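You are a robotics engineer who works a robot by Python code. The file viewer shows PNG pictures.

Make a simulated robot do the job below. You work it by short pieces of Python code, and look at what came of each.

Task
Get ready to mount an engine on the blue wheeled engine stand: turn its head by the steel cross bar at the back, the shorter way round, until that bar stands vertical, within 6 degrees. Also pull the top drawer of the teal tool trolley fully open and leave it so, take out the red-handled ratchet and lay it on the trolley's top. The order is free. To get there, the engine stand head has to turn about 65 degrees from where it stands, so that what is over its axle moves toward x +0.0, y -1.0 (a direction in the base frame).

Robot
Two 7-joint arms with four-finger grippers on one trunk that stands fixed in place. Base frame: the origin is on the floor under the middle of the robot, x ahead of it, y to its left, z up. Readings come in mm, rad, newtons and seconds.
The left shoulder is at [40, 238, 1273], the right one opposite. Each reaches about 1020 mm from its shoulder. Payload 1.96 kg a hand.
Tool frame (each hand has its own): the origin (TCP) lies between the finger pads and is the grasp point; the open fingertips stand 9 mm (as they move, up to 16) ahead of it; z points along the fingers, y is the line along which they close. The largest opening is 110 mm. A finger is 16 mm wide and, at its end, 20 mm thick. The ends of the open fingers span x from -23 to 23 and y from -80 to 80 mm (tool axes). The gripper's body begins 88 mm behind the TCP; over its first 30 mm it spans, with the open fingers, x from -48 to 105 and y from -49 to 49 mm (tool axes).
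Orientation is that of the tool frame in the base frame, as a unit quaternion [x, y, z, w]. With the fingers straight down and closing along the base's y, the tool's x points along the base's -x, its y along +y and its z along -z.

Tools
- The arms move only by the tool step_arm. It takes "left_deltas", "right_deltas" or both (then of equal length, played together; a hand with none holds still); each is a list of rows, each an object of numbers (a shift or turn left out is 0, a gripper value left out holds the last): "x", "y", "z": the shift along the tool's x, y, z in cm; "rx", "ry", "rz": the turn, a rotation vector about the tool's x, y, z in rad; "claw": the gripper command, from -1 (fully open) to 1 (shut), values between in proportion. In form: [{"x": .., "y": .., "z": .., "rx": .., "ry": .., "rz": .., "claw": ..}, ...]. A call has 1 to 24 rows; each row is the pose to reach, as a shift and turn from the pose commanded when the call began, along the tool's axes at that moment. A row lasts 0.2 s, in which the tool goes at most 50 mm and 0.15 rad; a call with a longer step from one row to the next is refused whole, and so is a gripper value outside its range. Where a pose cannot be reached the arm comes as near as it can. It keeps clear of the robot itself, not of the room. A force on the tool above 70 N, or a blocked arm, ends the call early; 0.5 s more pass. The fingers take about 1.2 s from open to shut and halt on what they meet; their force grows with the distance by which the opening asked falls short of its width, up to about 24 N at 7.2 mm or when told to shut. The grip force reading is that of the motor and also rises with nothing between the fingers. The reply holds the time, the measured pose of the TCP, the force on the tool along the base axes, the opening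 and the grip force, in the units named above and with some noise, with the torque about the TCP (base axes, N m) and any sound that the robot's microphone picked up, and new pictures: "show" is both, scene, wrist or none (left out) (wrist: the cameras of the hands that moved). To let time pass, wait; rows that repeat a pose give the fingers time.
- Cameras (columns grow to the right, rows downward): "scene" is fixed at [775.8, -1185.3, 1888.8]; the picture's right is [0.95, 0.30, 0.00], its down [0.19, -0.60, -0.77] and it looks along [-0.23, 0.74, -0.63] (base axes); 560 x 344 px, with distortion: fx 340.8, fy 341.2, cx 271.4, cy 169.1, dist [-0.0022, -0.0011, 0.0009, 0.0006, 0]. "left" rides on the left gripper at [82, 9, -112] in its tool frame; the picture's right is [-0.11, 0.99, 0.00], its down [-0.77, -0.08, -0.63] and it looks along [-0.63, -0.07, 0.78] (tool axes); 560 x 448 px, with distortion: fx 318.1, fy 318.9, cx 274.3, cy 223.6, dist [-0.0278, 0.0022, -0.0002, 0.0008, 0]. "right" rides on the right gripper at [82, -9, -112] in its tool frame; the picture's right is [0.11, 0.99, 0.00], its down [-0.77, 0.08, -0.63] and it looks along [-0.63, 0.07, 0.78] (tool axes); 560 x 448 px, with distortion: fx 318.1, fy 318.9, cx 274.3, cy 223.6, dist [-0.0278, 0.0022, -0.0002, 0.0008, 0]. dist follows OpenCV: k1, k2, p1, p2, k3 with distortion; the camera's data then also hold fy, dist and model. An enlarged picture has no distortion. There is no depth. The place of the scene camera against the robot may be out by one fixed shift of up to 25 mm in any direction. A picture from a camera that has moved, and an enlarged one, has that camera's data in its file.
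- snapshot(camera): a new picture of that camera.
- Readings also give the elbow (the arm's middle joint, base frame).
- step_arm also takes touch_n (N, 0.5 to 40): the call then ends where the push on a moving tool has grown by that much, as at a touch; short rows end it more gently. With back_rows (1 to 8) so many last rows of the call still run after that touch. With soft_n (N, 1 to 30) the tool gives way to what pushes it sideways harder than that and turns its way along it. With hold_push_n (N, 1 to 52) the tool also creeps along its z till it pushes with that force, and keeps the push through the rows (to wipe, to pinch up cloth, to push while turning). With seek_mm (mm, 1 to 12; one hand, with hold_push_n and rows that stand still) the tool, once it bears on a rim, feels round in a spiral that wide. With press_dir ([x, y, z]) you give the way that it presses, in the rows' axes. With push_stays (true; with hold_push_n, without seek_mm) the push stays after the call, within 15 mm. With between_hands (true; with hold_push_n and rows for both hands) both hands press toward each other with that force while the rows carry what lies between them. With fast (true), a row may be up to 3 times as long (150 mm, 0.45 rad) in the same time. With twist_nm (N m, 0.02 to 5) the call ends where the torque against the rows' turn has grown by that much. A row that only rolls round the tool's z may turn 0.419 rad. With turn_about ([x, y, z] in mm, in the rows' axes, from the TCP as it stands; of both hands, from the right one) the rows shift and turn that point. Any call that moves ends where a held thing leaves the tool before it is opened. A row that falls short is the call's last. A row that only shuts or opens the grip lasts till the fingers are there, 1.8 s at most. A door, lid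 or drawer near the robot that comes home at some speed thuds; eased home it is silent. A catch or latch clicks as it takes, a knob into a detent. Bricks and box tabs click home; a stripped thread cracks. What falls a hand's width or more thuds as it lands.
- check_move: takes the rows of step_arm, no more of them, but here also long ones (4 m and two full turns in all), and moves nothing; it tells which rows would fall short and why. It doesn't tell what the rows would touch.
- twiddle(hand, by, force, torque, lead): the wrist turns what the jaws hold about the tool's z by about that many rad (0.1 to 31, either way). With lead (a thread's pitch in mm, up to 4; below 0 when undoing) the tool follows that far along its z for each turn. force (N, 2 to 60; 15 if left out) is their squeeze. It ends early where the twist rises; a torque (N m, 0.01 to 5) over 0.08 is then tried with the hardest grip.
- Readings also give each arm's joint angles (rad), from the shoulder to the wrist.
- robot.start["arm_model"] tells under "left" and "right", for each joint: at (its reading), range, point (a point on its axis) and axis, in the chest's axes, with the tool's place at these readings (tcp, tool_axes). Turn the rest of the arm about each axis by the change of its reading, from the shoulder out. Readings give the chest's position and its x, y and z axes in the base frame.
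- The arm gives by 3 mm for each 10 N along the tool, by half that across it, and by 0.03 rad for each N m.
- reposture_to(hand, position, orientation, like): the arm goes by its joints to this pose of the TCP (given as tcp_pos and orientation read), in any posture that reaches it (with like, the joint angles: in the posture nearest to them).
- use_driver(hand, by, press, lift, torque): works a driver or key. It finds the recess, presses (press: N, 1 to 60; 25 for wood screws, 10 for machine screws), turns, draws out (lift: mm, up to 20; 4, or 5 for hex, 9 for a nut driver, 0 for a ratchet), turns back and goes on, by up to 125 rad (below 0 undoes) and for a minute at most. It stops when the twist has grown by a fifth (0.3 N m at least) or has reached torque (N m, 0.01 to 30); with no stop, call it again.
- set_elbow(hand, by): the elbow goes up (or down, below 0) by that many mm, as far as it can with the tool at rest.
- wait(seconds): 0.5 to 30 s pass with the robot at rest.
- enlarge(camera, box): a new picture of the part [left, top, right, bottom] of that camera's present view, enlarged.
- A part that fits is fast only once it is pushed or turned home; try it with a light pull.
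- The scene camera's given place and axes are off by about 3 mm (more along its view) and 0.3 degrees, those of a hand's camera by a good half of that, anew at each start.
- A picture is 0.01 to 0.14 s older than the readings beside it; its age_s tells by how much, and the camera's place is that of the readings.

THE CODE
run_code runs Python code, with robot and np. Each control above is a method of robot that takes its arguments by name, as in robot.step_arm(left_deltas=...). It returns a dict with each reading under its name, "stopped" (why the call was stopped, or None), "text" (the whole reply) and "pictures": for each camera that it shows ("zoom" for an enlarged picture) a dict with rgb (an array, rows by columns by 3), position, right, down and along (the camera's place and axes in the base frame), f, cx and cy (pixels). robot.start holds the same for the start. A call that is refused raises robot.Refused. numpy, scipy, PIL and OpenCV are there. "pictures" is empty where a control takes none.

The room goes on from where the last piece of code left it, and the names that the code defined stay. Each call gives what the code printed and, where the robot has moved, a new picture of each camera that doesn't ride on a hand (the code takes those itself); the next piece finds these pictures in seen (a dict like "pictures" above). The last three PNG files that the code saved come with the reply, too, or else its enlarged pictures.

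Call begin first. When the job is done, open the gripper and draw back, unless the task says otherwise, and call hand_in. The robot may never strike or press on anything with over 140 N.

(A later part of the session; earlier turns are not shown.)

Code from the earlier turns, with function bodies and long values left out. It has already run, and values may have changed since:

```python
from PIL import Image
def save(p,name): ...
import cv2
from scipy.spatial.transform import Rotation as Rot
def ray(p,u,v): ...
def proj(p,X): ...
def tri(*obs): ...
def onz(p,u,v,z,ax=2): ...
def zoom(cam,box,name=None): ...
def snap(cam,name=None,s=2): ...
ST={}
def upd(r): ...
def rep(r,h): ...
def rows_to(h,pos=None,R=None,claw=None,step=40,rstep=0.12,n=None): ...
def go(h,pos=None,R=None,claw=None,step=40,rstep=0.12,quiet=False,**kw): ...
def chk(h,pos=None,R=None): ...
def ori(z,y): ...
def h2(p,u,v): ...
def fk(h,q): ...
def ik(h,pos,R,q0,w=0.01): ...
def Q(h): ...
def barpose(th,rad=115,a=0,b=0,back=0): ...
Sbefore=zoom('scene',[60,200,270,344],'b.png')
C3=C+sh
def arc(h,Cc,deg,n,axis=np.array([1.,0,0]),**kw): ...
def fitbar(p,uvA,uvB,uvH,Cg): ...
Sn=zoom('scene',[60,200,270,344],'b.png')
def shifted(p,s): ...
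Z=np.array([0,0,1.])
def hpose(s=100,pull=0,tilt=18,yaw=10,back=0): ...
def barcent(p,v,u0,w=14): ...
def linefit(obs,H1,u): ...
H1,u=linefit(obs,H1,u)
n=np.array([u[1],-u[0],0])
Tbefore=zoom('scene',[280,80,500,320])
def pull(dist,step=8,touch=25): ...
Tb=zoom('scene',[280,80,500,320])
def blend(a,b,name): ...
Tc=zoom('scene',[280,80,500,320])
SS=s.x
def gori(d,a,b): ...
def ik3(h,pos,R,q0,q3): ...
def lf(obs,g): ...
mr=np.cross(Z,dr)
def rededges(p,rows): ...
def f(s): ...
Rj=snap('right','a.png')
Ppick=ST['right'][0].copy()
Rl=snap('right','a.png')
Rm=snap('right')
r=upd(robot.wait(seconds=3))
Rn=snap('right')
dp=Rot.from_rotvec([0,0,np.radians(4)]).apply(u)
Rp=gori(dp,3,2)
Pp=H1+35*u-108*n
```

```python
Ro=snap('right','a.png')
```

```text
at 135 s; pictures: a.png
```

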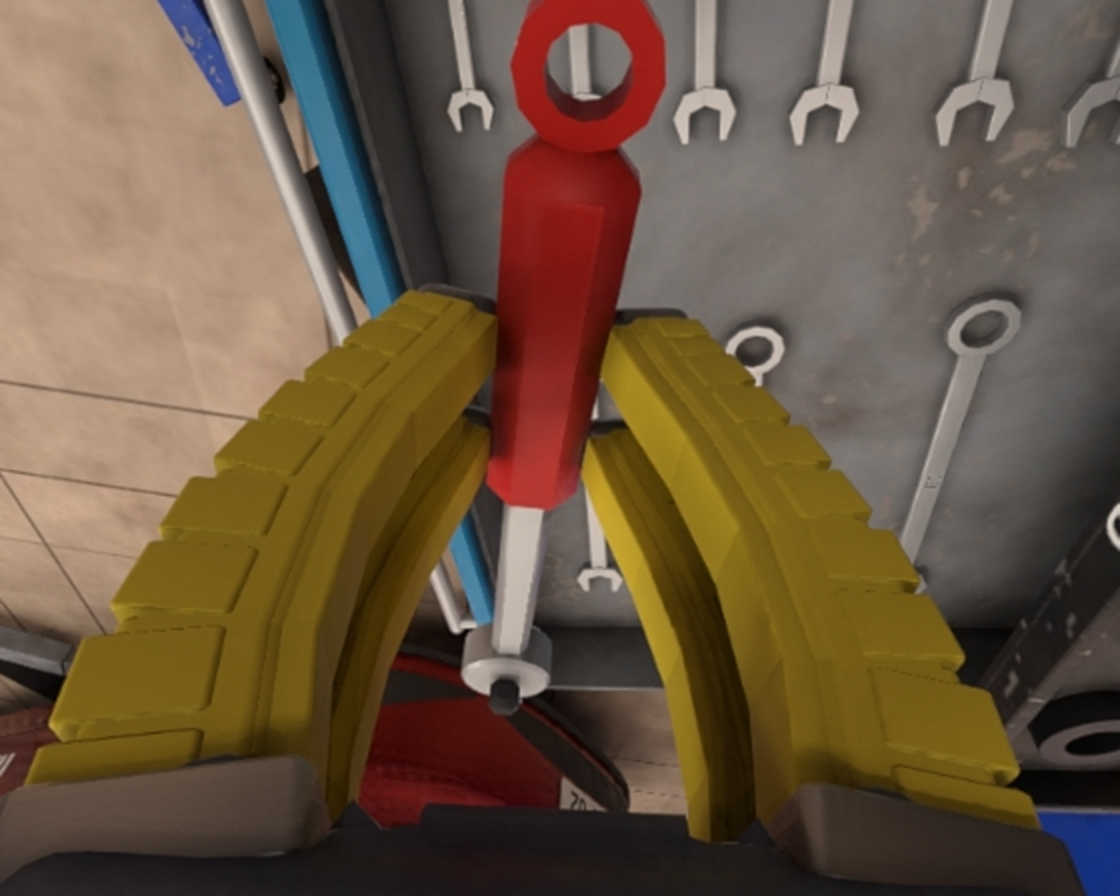

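```python
Rp=gori(dp,7,2)
p0,R0_=ST['right'];N=24
d=R0_.inv().apply(Pp-p0);rv=(R0_.inv()*Rp).as_rotvec();rows=[]
for i in range(1,N+1):
    f_=0.5-0.5*np.cos(np.pi*i/N)
    rows.append({k:float(v) for k,v in zip(('x','y','z','rx','ry','rz'),np.r_[d/10,rv]*f_)})
r=upd(robot.step_arm(right_deltas=rows));rep(r,'right');print(Q('right'))
Ro=snap('right','a.png')
zoom('scene',[295,100,430,190],'b.png');
```

```text
right t 139.9 pos [692.4, 181.7, 990.2] z [ 0.115 -0.051 -0.992] y [ 0.116  0.993 -0.037] F [-0.1, -0.6, -5.3] T [0.0, 0.17, 0.02] gap 21.2 gf 25.6 elb [453.3, -74.0, 1271.9] stop None
    ["right joints allow a turn about the tool's z of: [1.571, -4.712]"]
[ 1.592 -0.311 -1.876  0.705  2.185 -1.634  1.62 ]
at 140 s; pictures: scene, a.png, b.png
```

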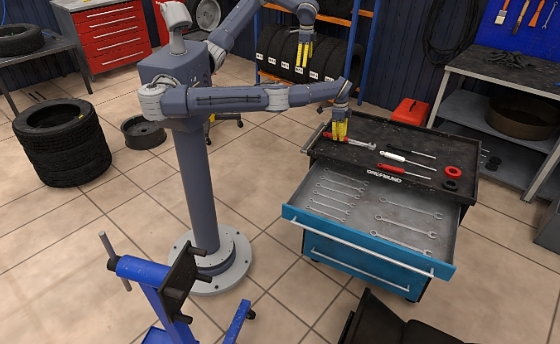

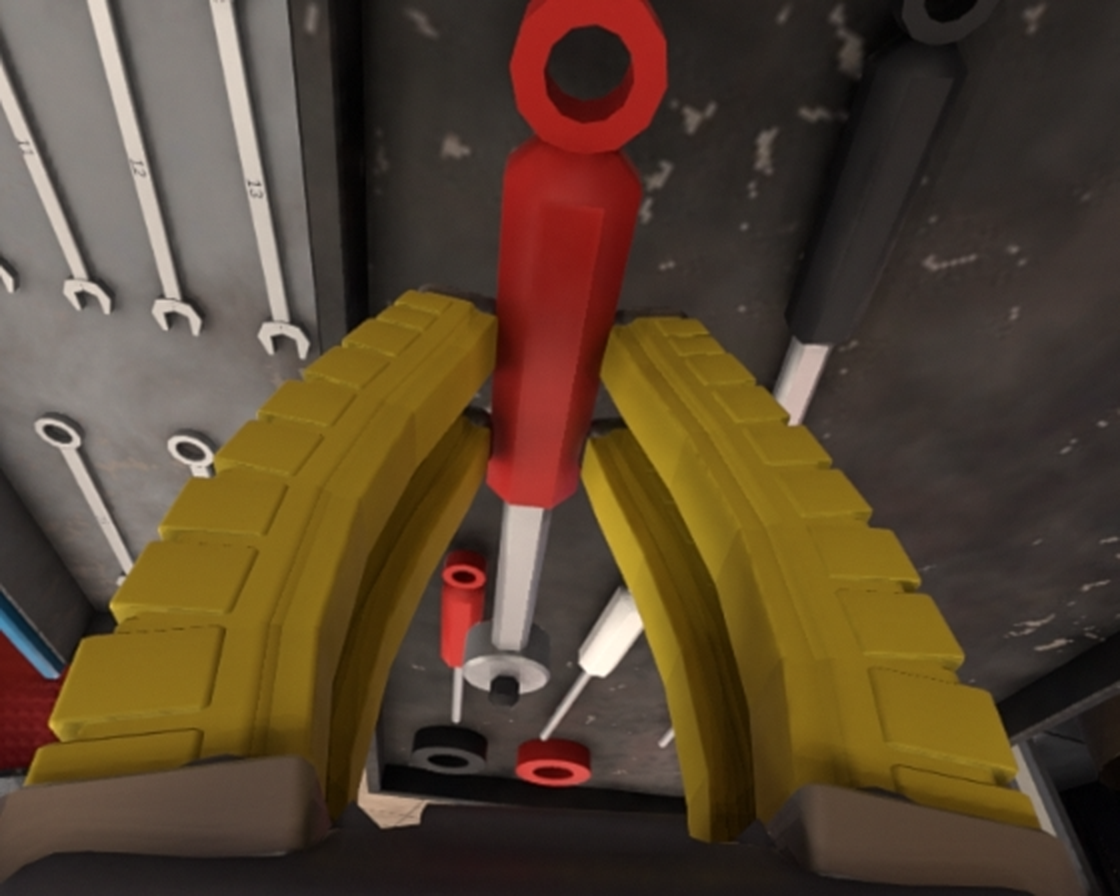

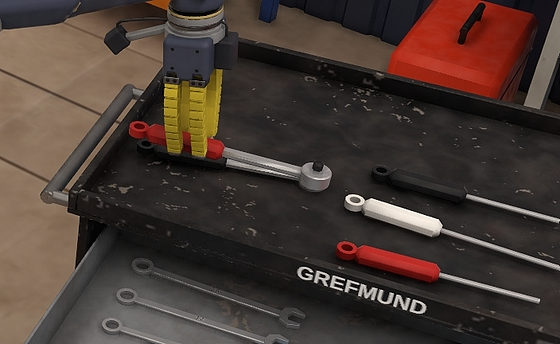

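```python
go('right',[Pp[0],Pp[1]+3,935],step=8)
Ro=snap('right','a.png')
r=go('right',[Pp[0],Pp[1]+3,900],step=2,touch_n=3)
r=upd(robot.wait(seconds=0.6));rep(r,'right')
Ro=snap('right','b.png')
zoom('scene',[295,100,430,190],'c.png');
```

```text
right t 141.8 pos [690.0, 184.2, 935.3] z [ 0.115 -0.051 -0.992] y [ 0.116  0.993 -0.037] F [-0.2, -0.4, -3.2] T [0.02, 0.18, -0.01] gap 21.2 gf 25.2 elb [446.0, -62.1, 1231.9] stop None
    ["right joints allow a turn about the tool's z of: [1.571, -4.538]"]
right t 145.3 pos [690.9, 184.4, 910.6] z [ 0.121 -0.051 -0.991] y [ 0.118  0.992 -0.037] F [0.0, 0.1, -1.9] T [0.05, 0.03, -0.04] gap 21.0 gf 25.8 elb [438.8, -55.7, 1213.3] stop stopped in row 15 (right hand): the force on the tool changed by as much as was asked; the commanded pose now lies on the row's line, as far along as the tool got
    ["right joints allow a turn about the tool's z of: [1.571, -4.538]", "stopped in row 15 (right hand): the force on the tool changed by as much as was asked; the commanded pose now lies on the row's line, as far along as the tool got"]
right t 145.9 pos [690.9, 184.5, 910.6] z [ 0.121 -0.051 -0.991] y [ 0.118  0.992 -0.037] F [0.5, 0.1, -2.2] T [0.04, 0.06, 0.0] gap 21.0 gf 25.5 elb [438.8, -55.7, 1213.3] stop None
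at 146 s; pictures: scene, a.png, b.png, c.png
```

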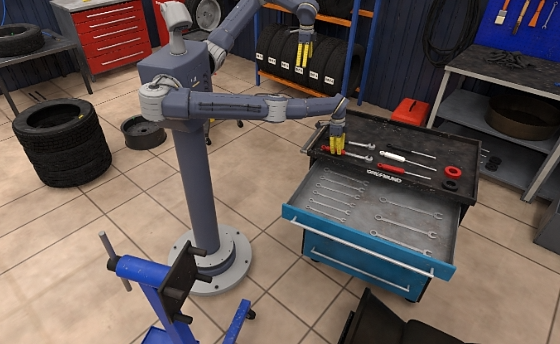

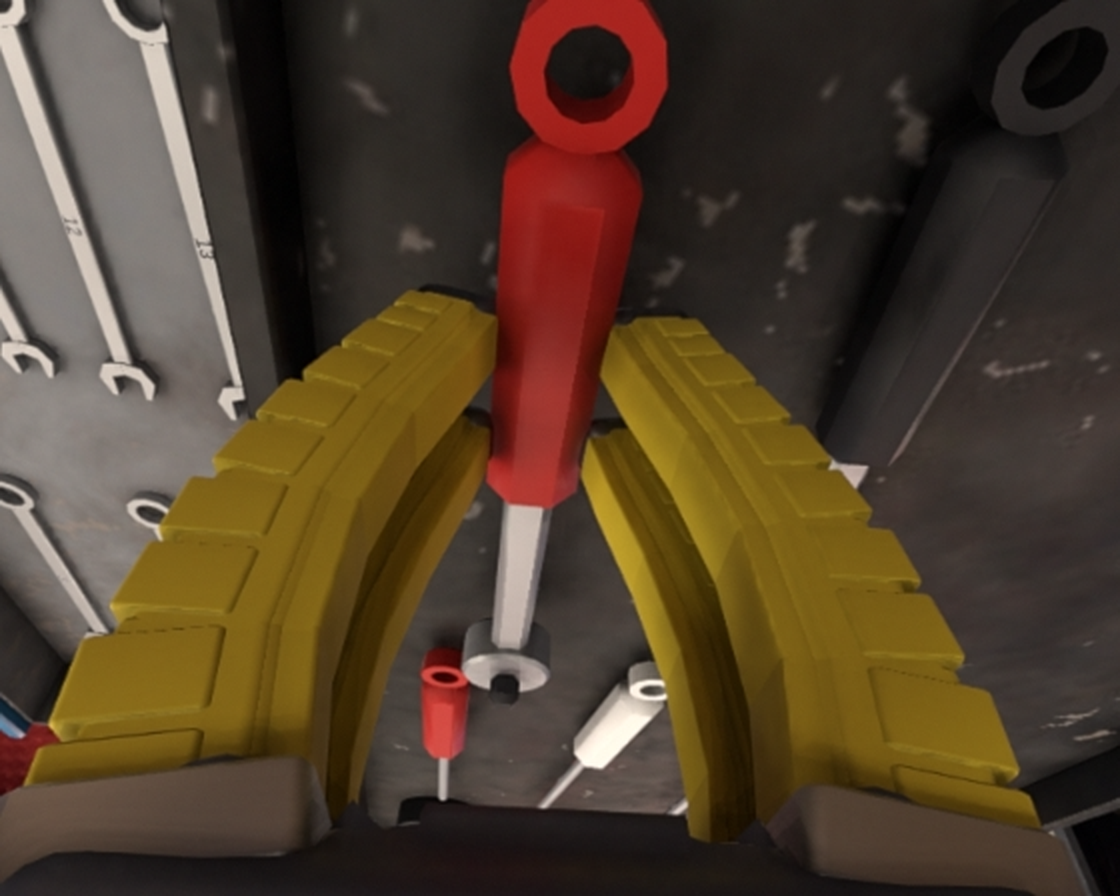

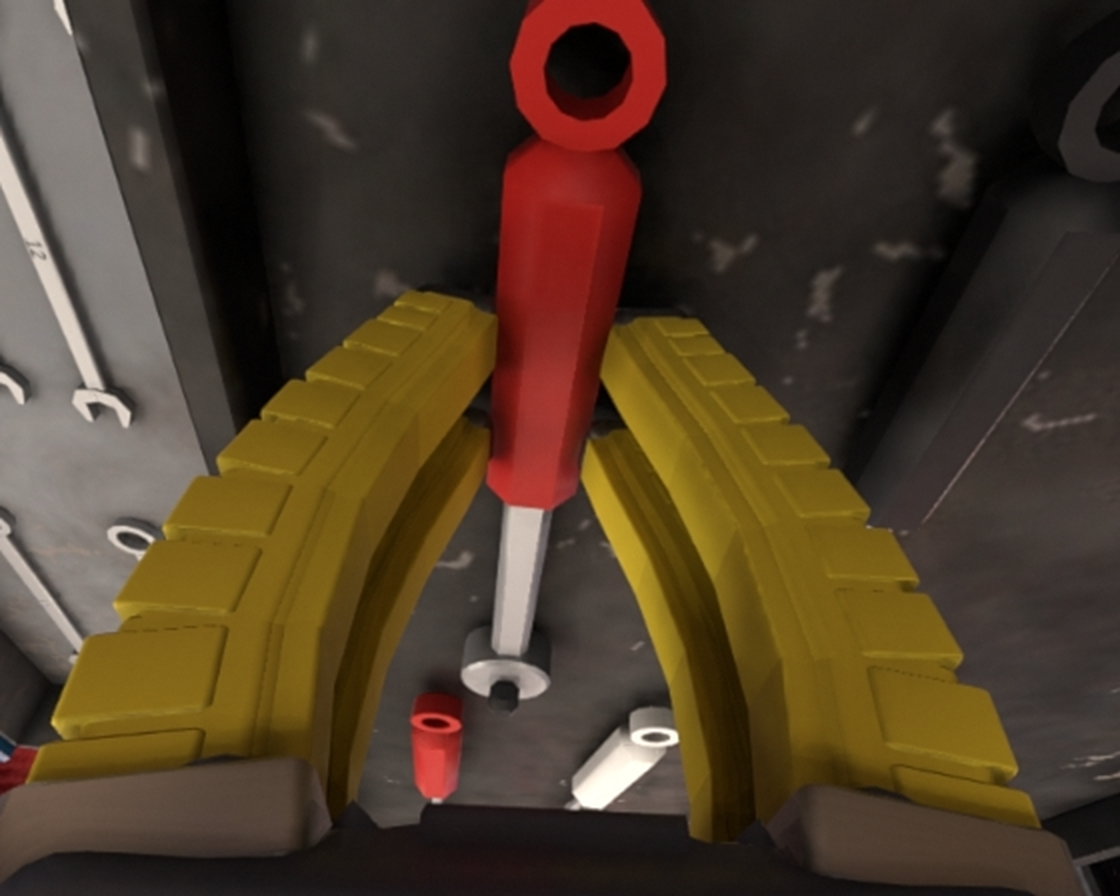

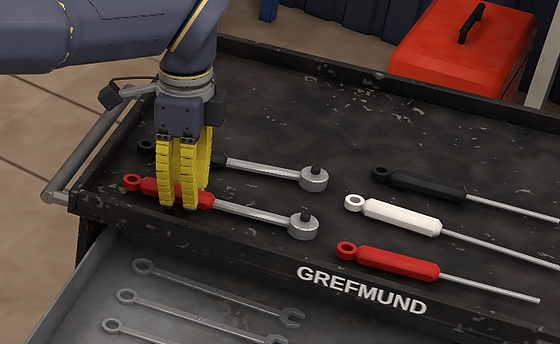

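```python
for i in range(8):
    r=upd(robot.step_arm(right_deltas=[dict(z=0.12)]*3));rep(r,'right')
    if r['right_contact_force'][2]>0.8: break
r=upd(robot.step_arm(right_deltas=[dict(claw=0.6),dict(claw=0.45),dict(z=-0.1,claw=0.3),dict(z=-0.1,claw=0.3)]));rep(r,'right')
go('right',ST['right'][0]+Z*40,step=8)
go('right',ST['right'][0]+Z*90+[-20,0,0],step=25,claw=-1)
Ro=snap('right','a.png')
```

```text
right t 146.6 pos [690.9, 184.4, 910.4] z [ 0.121 -0.051 -0.991] y [ 0.118  0.992 -0.037] F [-0.2, 0.4, -1.0] T [0.02, 0.04, -0.03] gap 21.0 gf 24.8 elb [438.8, -55.7, 1213.3] stop None
    ["right joints allow a turn about the tool's z of: [1.571, -4.538]"]
right t 147.3 pos [690.7, 183.8, 909.3] z [ 0.123 -0.051 -0.991] y [ 0.118  0.992 -0.037] F [-0.9, 0.0, 3.0] T [0.03, -0.05, -0.03] gap 21.9 gf 25.6 elb [440.4, -57.0, 1214.1] stop None
    ["right joints allow a turn about the tool's z of: [1.571, -4.538]"]
right t 149.4 pos [690.5, 182.6, 908.0] z [ 0.119 -0.051 -0.992] y [ 0.116  0.993 -0.037] F [0.5, -0.4, -0.8] T [-0.01, 0.0, -0.02] gap 39.9 gf 3.6 elb [439.8, -55.5, 1212.8] stop None
    ["right joints allow a turn about the tool's z of: [1.571, -4.538]"]
right t 150.9 pos [690.2, 183.9, 948.7] z [ 0.121 -0.051 -0.991] y [ 0.116  0.993 -0.037] F [-0.5, 0.2, -0.2] T [-0.01, 0.01, 0.01] gap 39.9 gf 3.5 elb [448.5, -68.4, 1237.1] stop None
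    ["right joints allow a turn about the tool's z of: [1.571, -4.538]"]
right t 152.2 pos [671.6, 183.0, 1039.4] z [ 0.119 -0.049 -0.992] y [ 0.114  0.993 -0.035] F [-0.6, 0.3, -0.3] T [-0.01, 0.0, -0.03] gap 110.1 gf 0.0 elb [458.3, -93.2, 1303.7] stop None
    ["right joints allow a turn about the tool's z of: [1.571, -4.887]"]
at 152 s; pictures: scene, a.png
```

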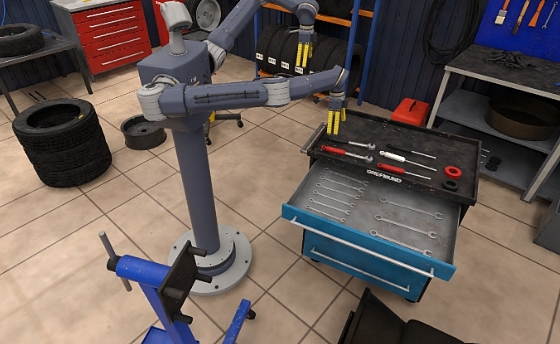

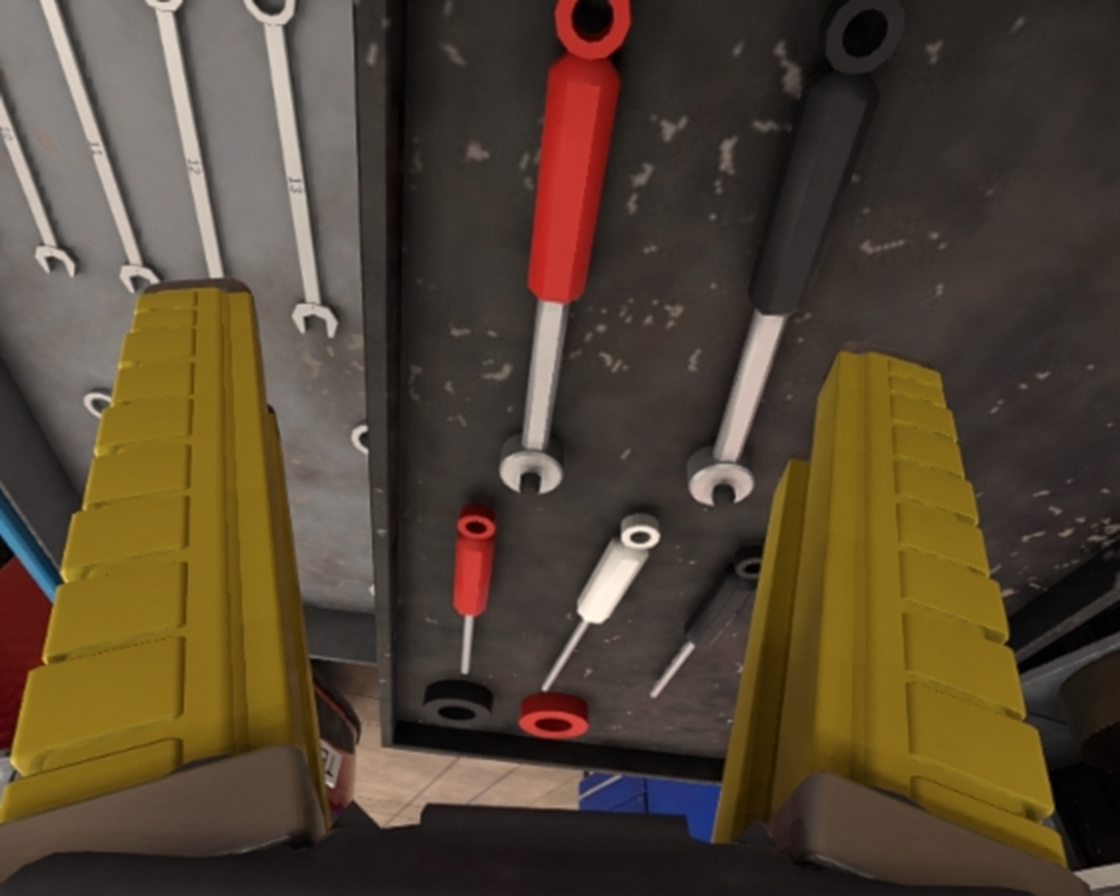

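```python
go('right',[640,-100,1120],gori(u,8,0))
Td=zoom('scene',[280,80,500,320],'a.png')
def shift(a,b,box):
    x0,y0,x1,y1=box
    ga=cv2.cvtColor(a['rgb'],cv2.COLOR_RGB2GRAY).astype(np.float32);gb=cv2.cvtColor(b['rgb'],cv2.COLOR_RGB2GRAY).astype(np.float32)
    t=cv2.resize(ga[y0:y1,x0:x1],None,fx=8,fy=8,interpolation=cv2.INTER_CUBIC);s=cv2.resize(gb[y0-6:y1+6,x0-6:x1+6],None,fx=8,fy=8,interpolation=cv2.INTER_CUBIC)
    m=cv2.matchTemplate(s,t,cv2.TM_CCOEFF_NORMED);_,mx,_,l=cv2.minMaxLoc(m);return (np.array(l)/8-6,round(mx,3))
print('drawer spanners',shift(Tb,Td,(280,185,392,235)),'Tc',shift(Tb,Tc,(280,185,392,235)))
print('top',shift(Tbefore,Td,(340,95,445,170)))
q=shifted(Td,SS);X=onz(q,340,208,783);print('per 10mm',proj(q,X-10*n)-proj(q,X))
```

```text
right t 154.3 pos [642.3, -100.7, 1121.3] z [ 0.14 -0.02 -0.99] y [0.173 0.985 0.004] F [0.2, 0.2, -0.6] T [-0.05, 0.03, 0.01] gap 110.1 gf 0.1 elb [437.6, -391.6, 1392.0] stop None
    ["right joints allow a turn about the tool's z of: [1.571, -5.411]"]
drawer spanners (array([ 0.5  , -1.375]), 0.949) Tc (array([ 0.5  , -1.375]), 0.953)
top (array([0., 0.]), 0.977)
per 10mm [[ 0.622 -2.275]]
at 154 s; pictures: scene, a.png
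```

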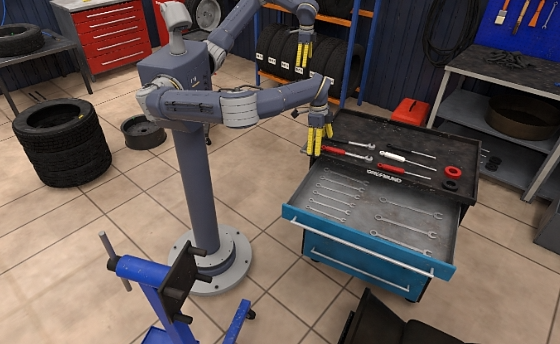

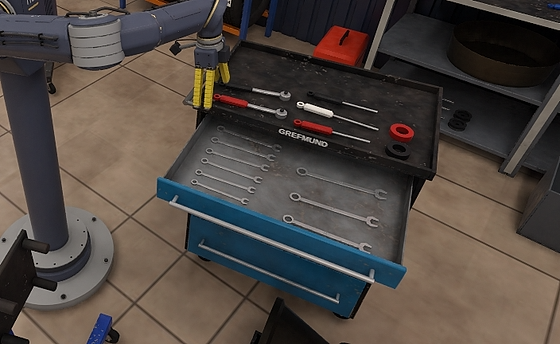

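```python
Rn_=gori(u,2,0)
P=H1+110*u+225*n;P[2]=920
go('right',P,Rn_,claw=0.9)
P[2]=832
r=go('right',P,Rn_,step=8,touch_n=4)
if not r['stopped']:
    r=go('right',P+n*50,Rn_,step=2.2,touch_n=9)
    print((ST['right'][0]-H1)@n)
Te=zoom('scene',[280,80,500,320],'a.png')
print('drawer',shift(Tb,Te,(280,185,392,235)),'top',shift(Tbefore,Te,(340,95,445,170)))
Ro=snap('right','b.png')
```

```text
right t 155.9 pos [700.3, -157.3, 917.6] z [ 0.027 -0.008 -1.   ] y [ 0.179  0.984 -0.003] F [-0.6, 0.4, 0.2] T [-0.04, 0.0, 0.0] gap 8.5 gf 4.9 elb [455.2, -387.0, 1245.9] stop None
    ["right joints allow a turn about the tool's z of: [1.745, -4.712]"]
right t 159.7 pos [707.1, -162.8, 832.0] z [ 0.031 -0.013 -0.999] y [ 0.177  0.984 -0.007] F [0.2, -0.3, 0.2] T [-0.01, -0.01, 0.0] gap 8.5 gf 5.3 elb [453.4, -371.1, 1186.4] stop None
    ["right joints allow a turn about the tool's z of: [1.92, -4.363]"]
right t 163.8 pos [700.1, -190.9, 833.2] z [ 0.036 -0.001 -0.999] y [0.181 0.983 0.005] F [2.1, 3.4, 0.2] T [-0.06, 0.01, 0.01] gap 7.9 gf 3.8 elb [446.8, -396.2, 1186.2] stop stopped in row 18 (right hand): the force on the tool changed by as much as was asked; the commanded pose now lies on the row's line, as far along as the tool got
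    ["right joints allow a turn about the tool's z of: [1.92, -4.363]", "stopped in row 18 (right hand): the force on the tool changed by as much as was asked; the commanded pose now lies on the row's line, as far along as the tool got"]
256.2978776517479
drawer (array([0., 0.]), 0.992) top (array([0., 0.]), 0.973)
at 164 s; pictures: scene, a.png, b.png
```

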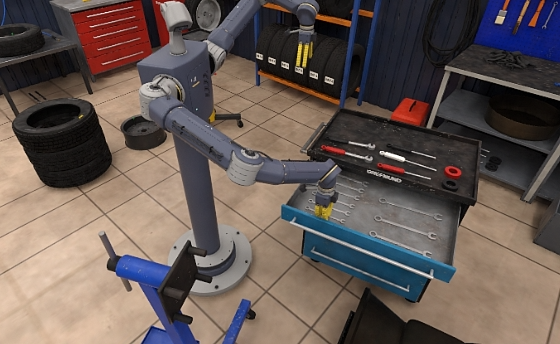

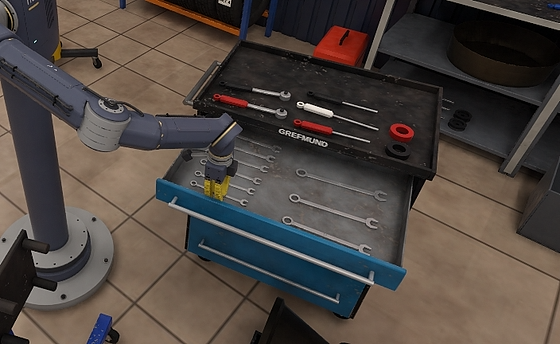

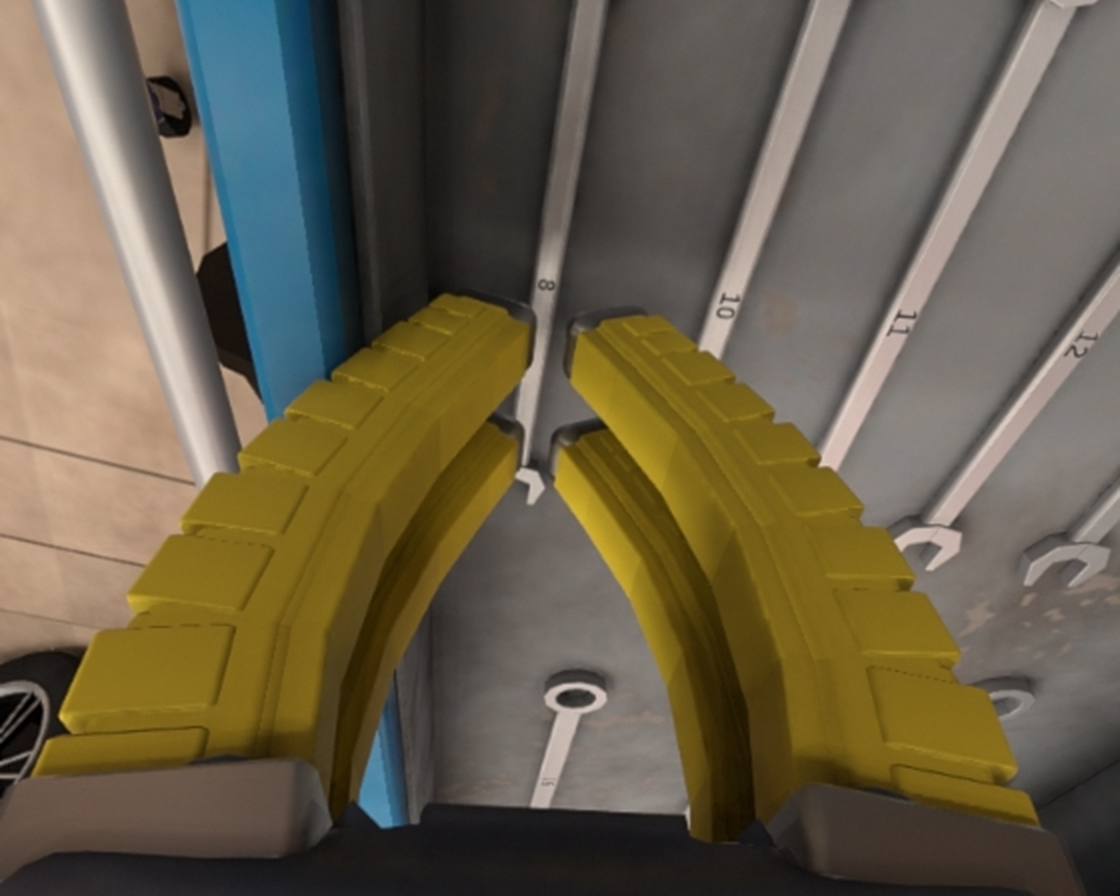

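```python
go('right',ST['right'][0]-n*20,step=5)
go('right',ST['right'][0]+Z*150,step=25)
go('right',[560,-260,1220],claw=-1)
r=upd(robot.wait(seconds=3));rep(r,'right');rep(r,'left')
Tf=zoom('scene',[280,80,500,320],'a.png')
print('drawer',shift(Tb,Tf,(280,185,392,235)),'small spanners',shift(Tb,Tf,(205,128,282,178)),'top',shift(Tbefore,Tf,(340,95,445,170)),'black ratchet',shift(Tbefore,Tf,(250,85,295,103)))
Sf=zoom('scene',[60,200,270,344],'b.png')
print('bar top',shift(Sn,Sf,(112,65,165,135)),'stand tube',shift(Sbefore,Sf,(170,135,265,200)),'leg',shift(Sbefore,Sf,(435,230,505,320)))
q=shifted(Sf,SS);a1=onz(q,128.5,78.5,C3[0],0);b1=onz(q,195.5,214,C3[0],0);d=a1-b1;print(np.degrees(np.arctan2(d[2],d[1])))
```

```text
right t 165.1 pos [701.8, -172.9, 831.6] z [ 0.038  0.001 -0.999] y [0.179 0.984 0.007] F [0.2, -0.5, 0.4] T [-0.01, 0.03, -0.01] gap 8.4 gf 5.3 elb [452.1, -379.7, 1185.5] stop None
    ["right joints allow a turn about the tool's z of: [1.92, -4.363]"]
right t 166.8 pos [703.1, -174.6, 982.2] z [ 0.04  -0.002 -0.999] y [0.179 0.984 0.006] F [0.1, 0.2, 0.4] T [0.0, 0.01, -0.02] gap 8.4 gf 5.2 elb [450.4, -411.0, 1275.3] stop None
    ["right joints allow a turn about the tool's z of: [1.745, -4.887]"]
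right t 168.8 pos [557.9, -256.0, 1220.5] z [ 0.04  -0.004 -0.999] y [0.181 0.983 0.004] F [-0.2, -0.7, -0.3] T [0.03, 0.05, 0.0] gap 109.7 gf 0.1 elb [335.7, -525.5, 1437.5] stop None
    ["right joints allow a turn about the tool's z of: [1.745, -5.411]"]
right t 171.8 pos [557.9, -255.8, 1220.2] z [ 0.036 -0.005 -0.999] y [0.179 0.984 0.001] F [-0.9, -0.4, -1.3] T [-0.03, -0.01, 0.04] gap 109.7 gf 0.2 elb [335.6, -525.0, 1440.8] stop None
left t 171.8 pos [453.0, 421.2, 1230.5] z [ 0.    -0.004 -1.   ] y [-0.004  1.    -0.004] F [-0.7, -0.8, 0.1] T [-0.01, 0.02, 0.03] gap 110.0 gf 0.0 elb [161.9, 610.1, 1476.4] stop None
drawer (array([0., 0.]), 0.993) small spanners (array([0., 0.]), 0.996) top (array([0., 0.]), 0.971) black ratchet (array([0., 0.]), 0.997)
bar top (array([0., 0.]), 0.983) stand tube (array([-2.625, -0.75 ]), 0.862) leg (array([-1.5, -0.5]), 0.982)
90.4430324572657
at 172 s; pictures: scene, a.png, b.png
```

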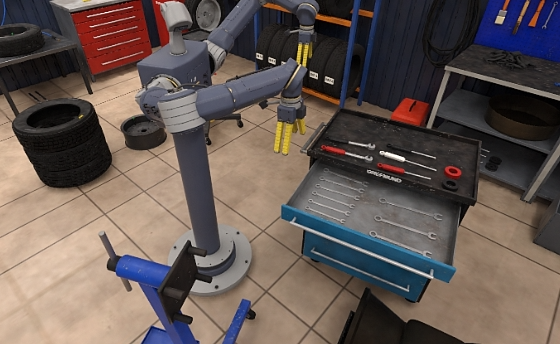

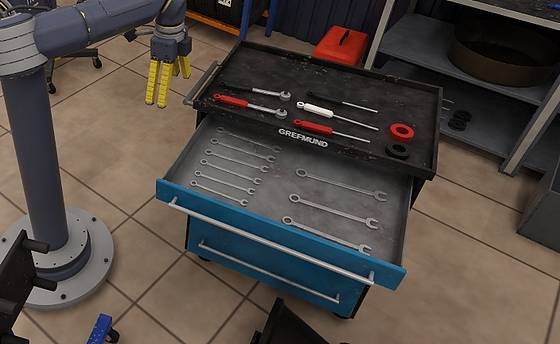

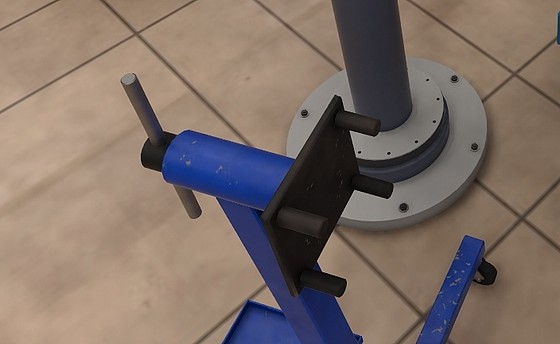

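Request:
hand_in()

```text
Handed in.
```

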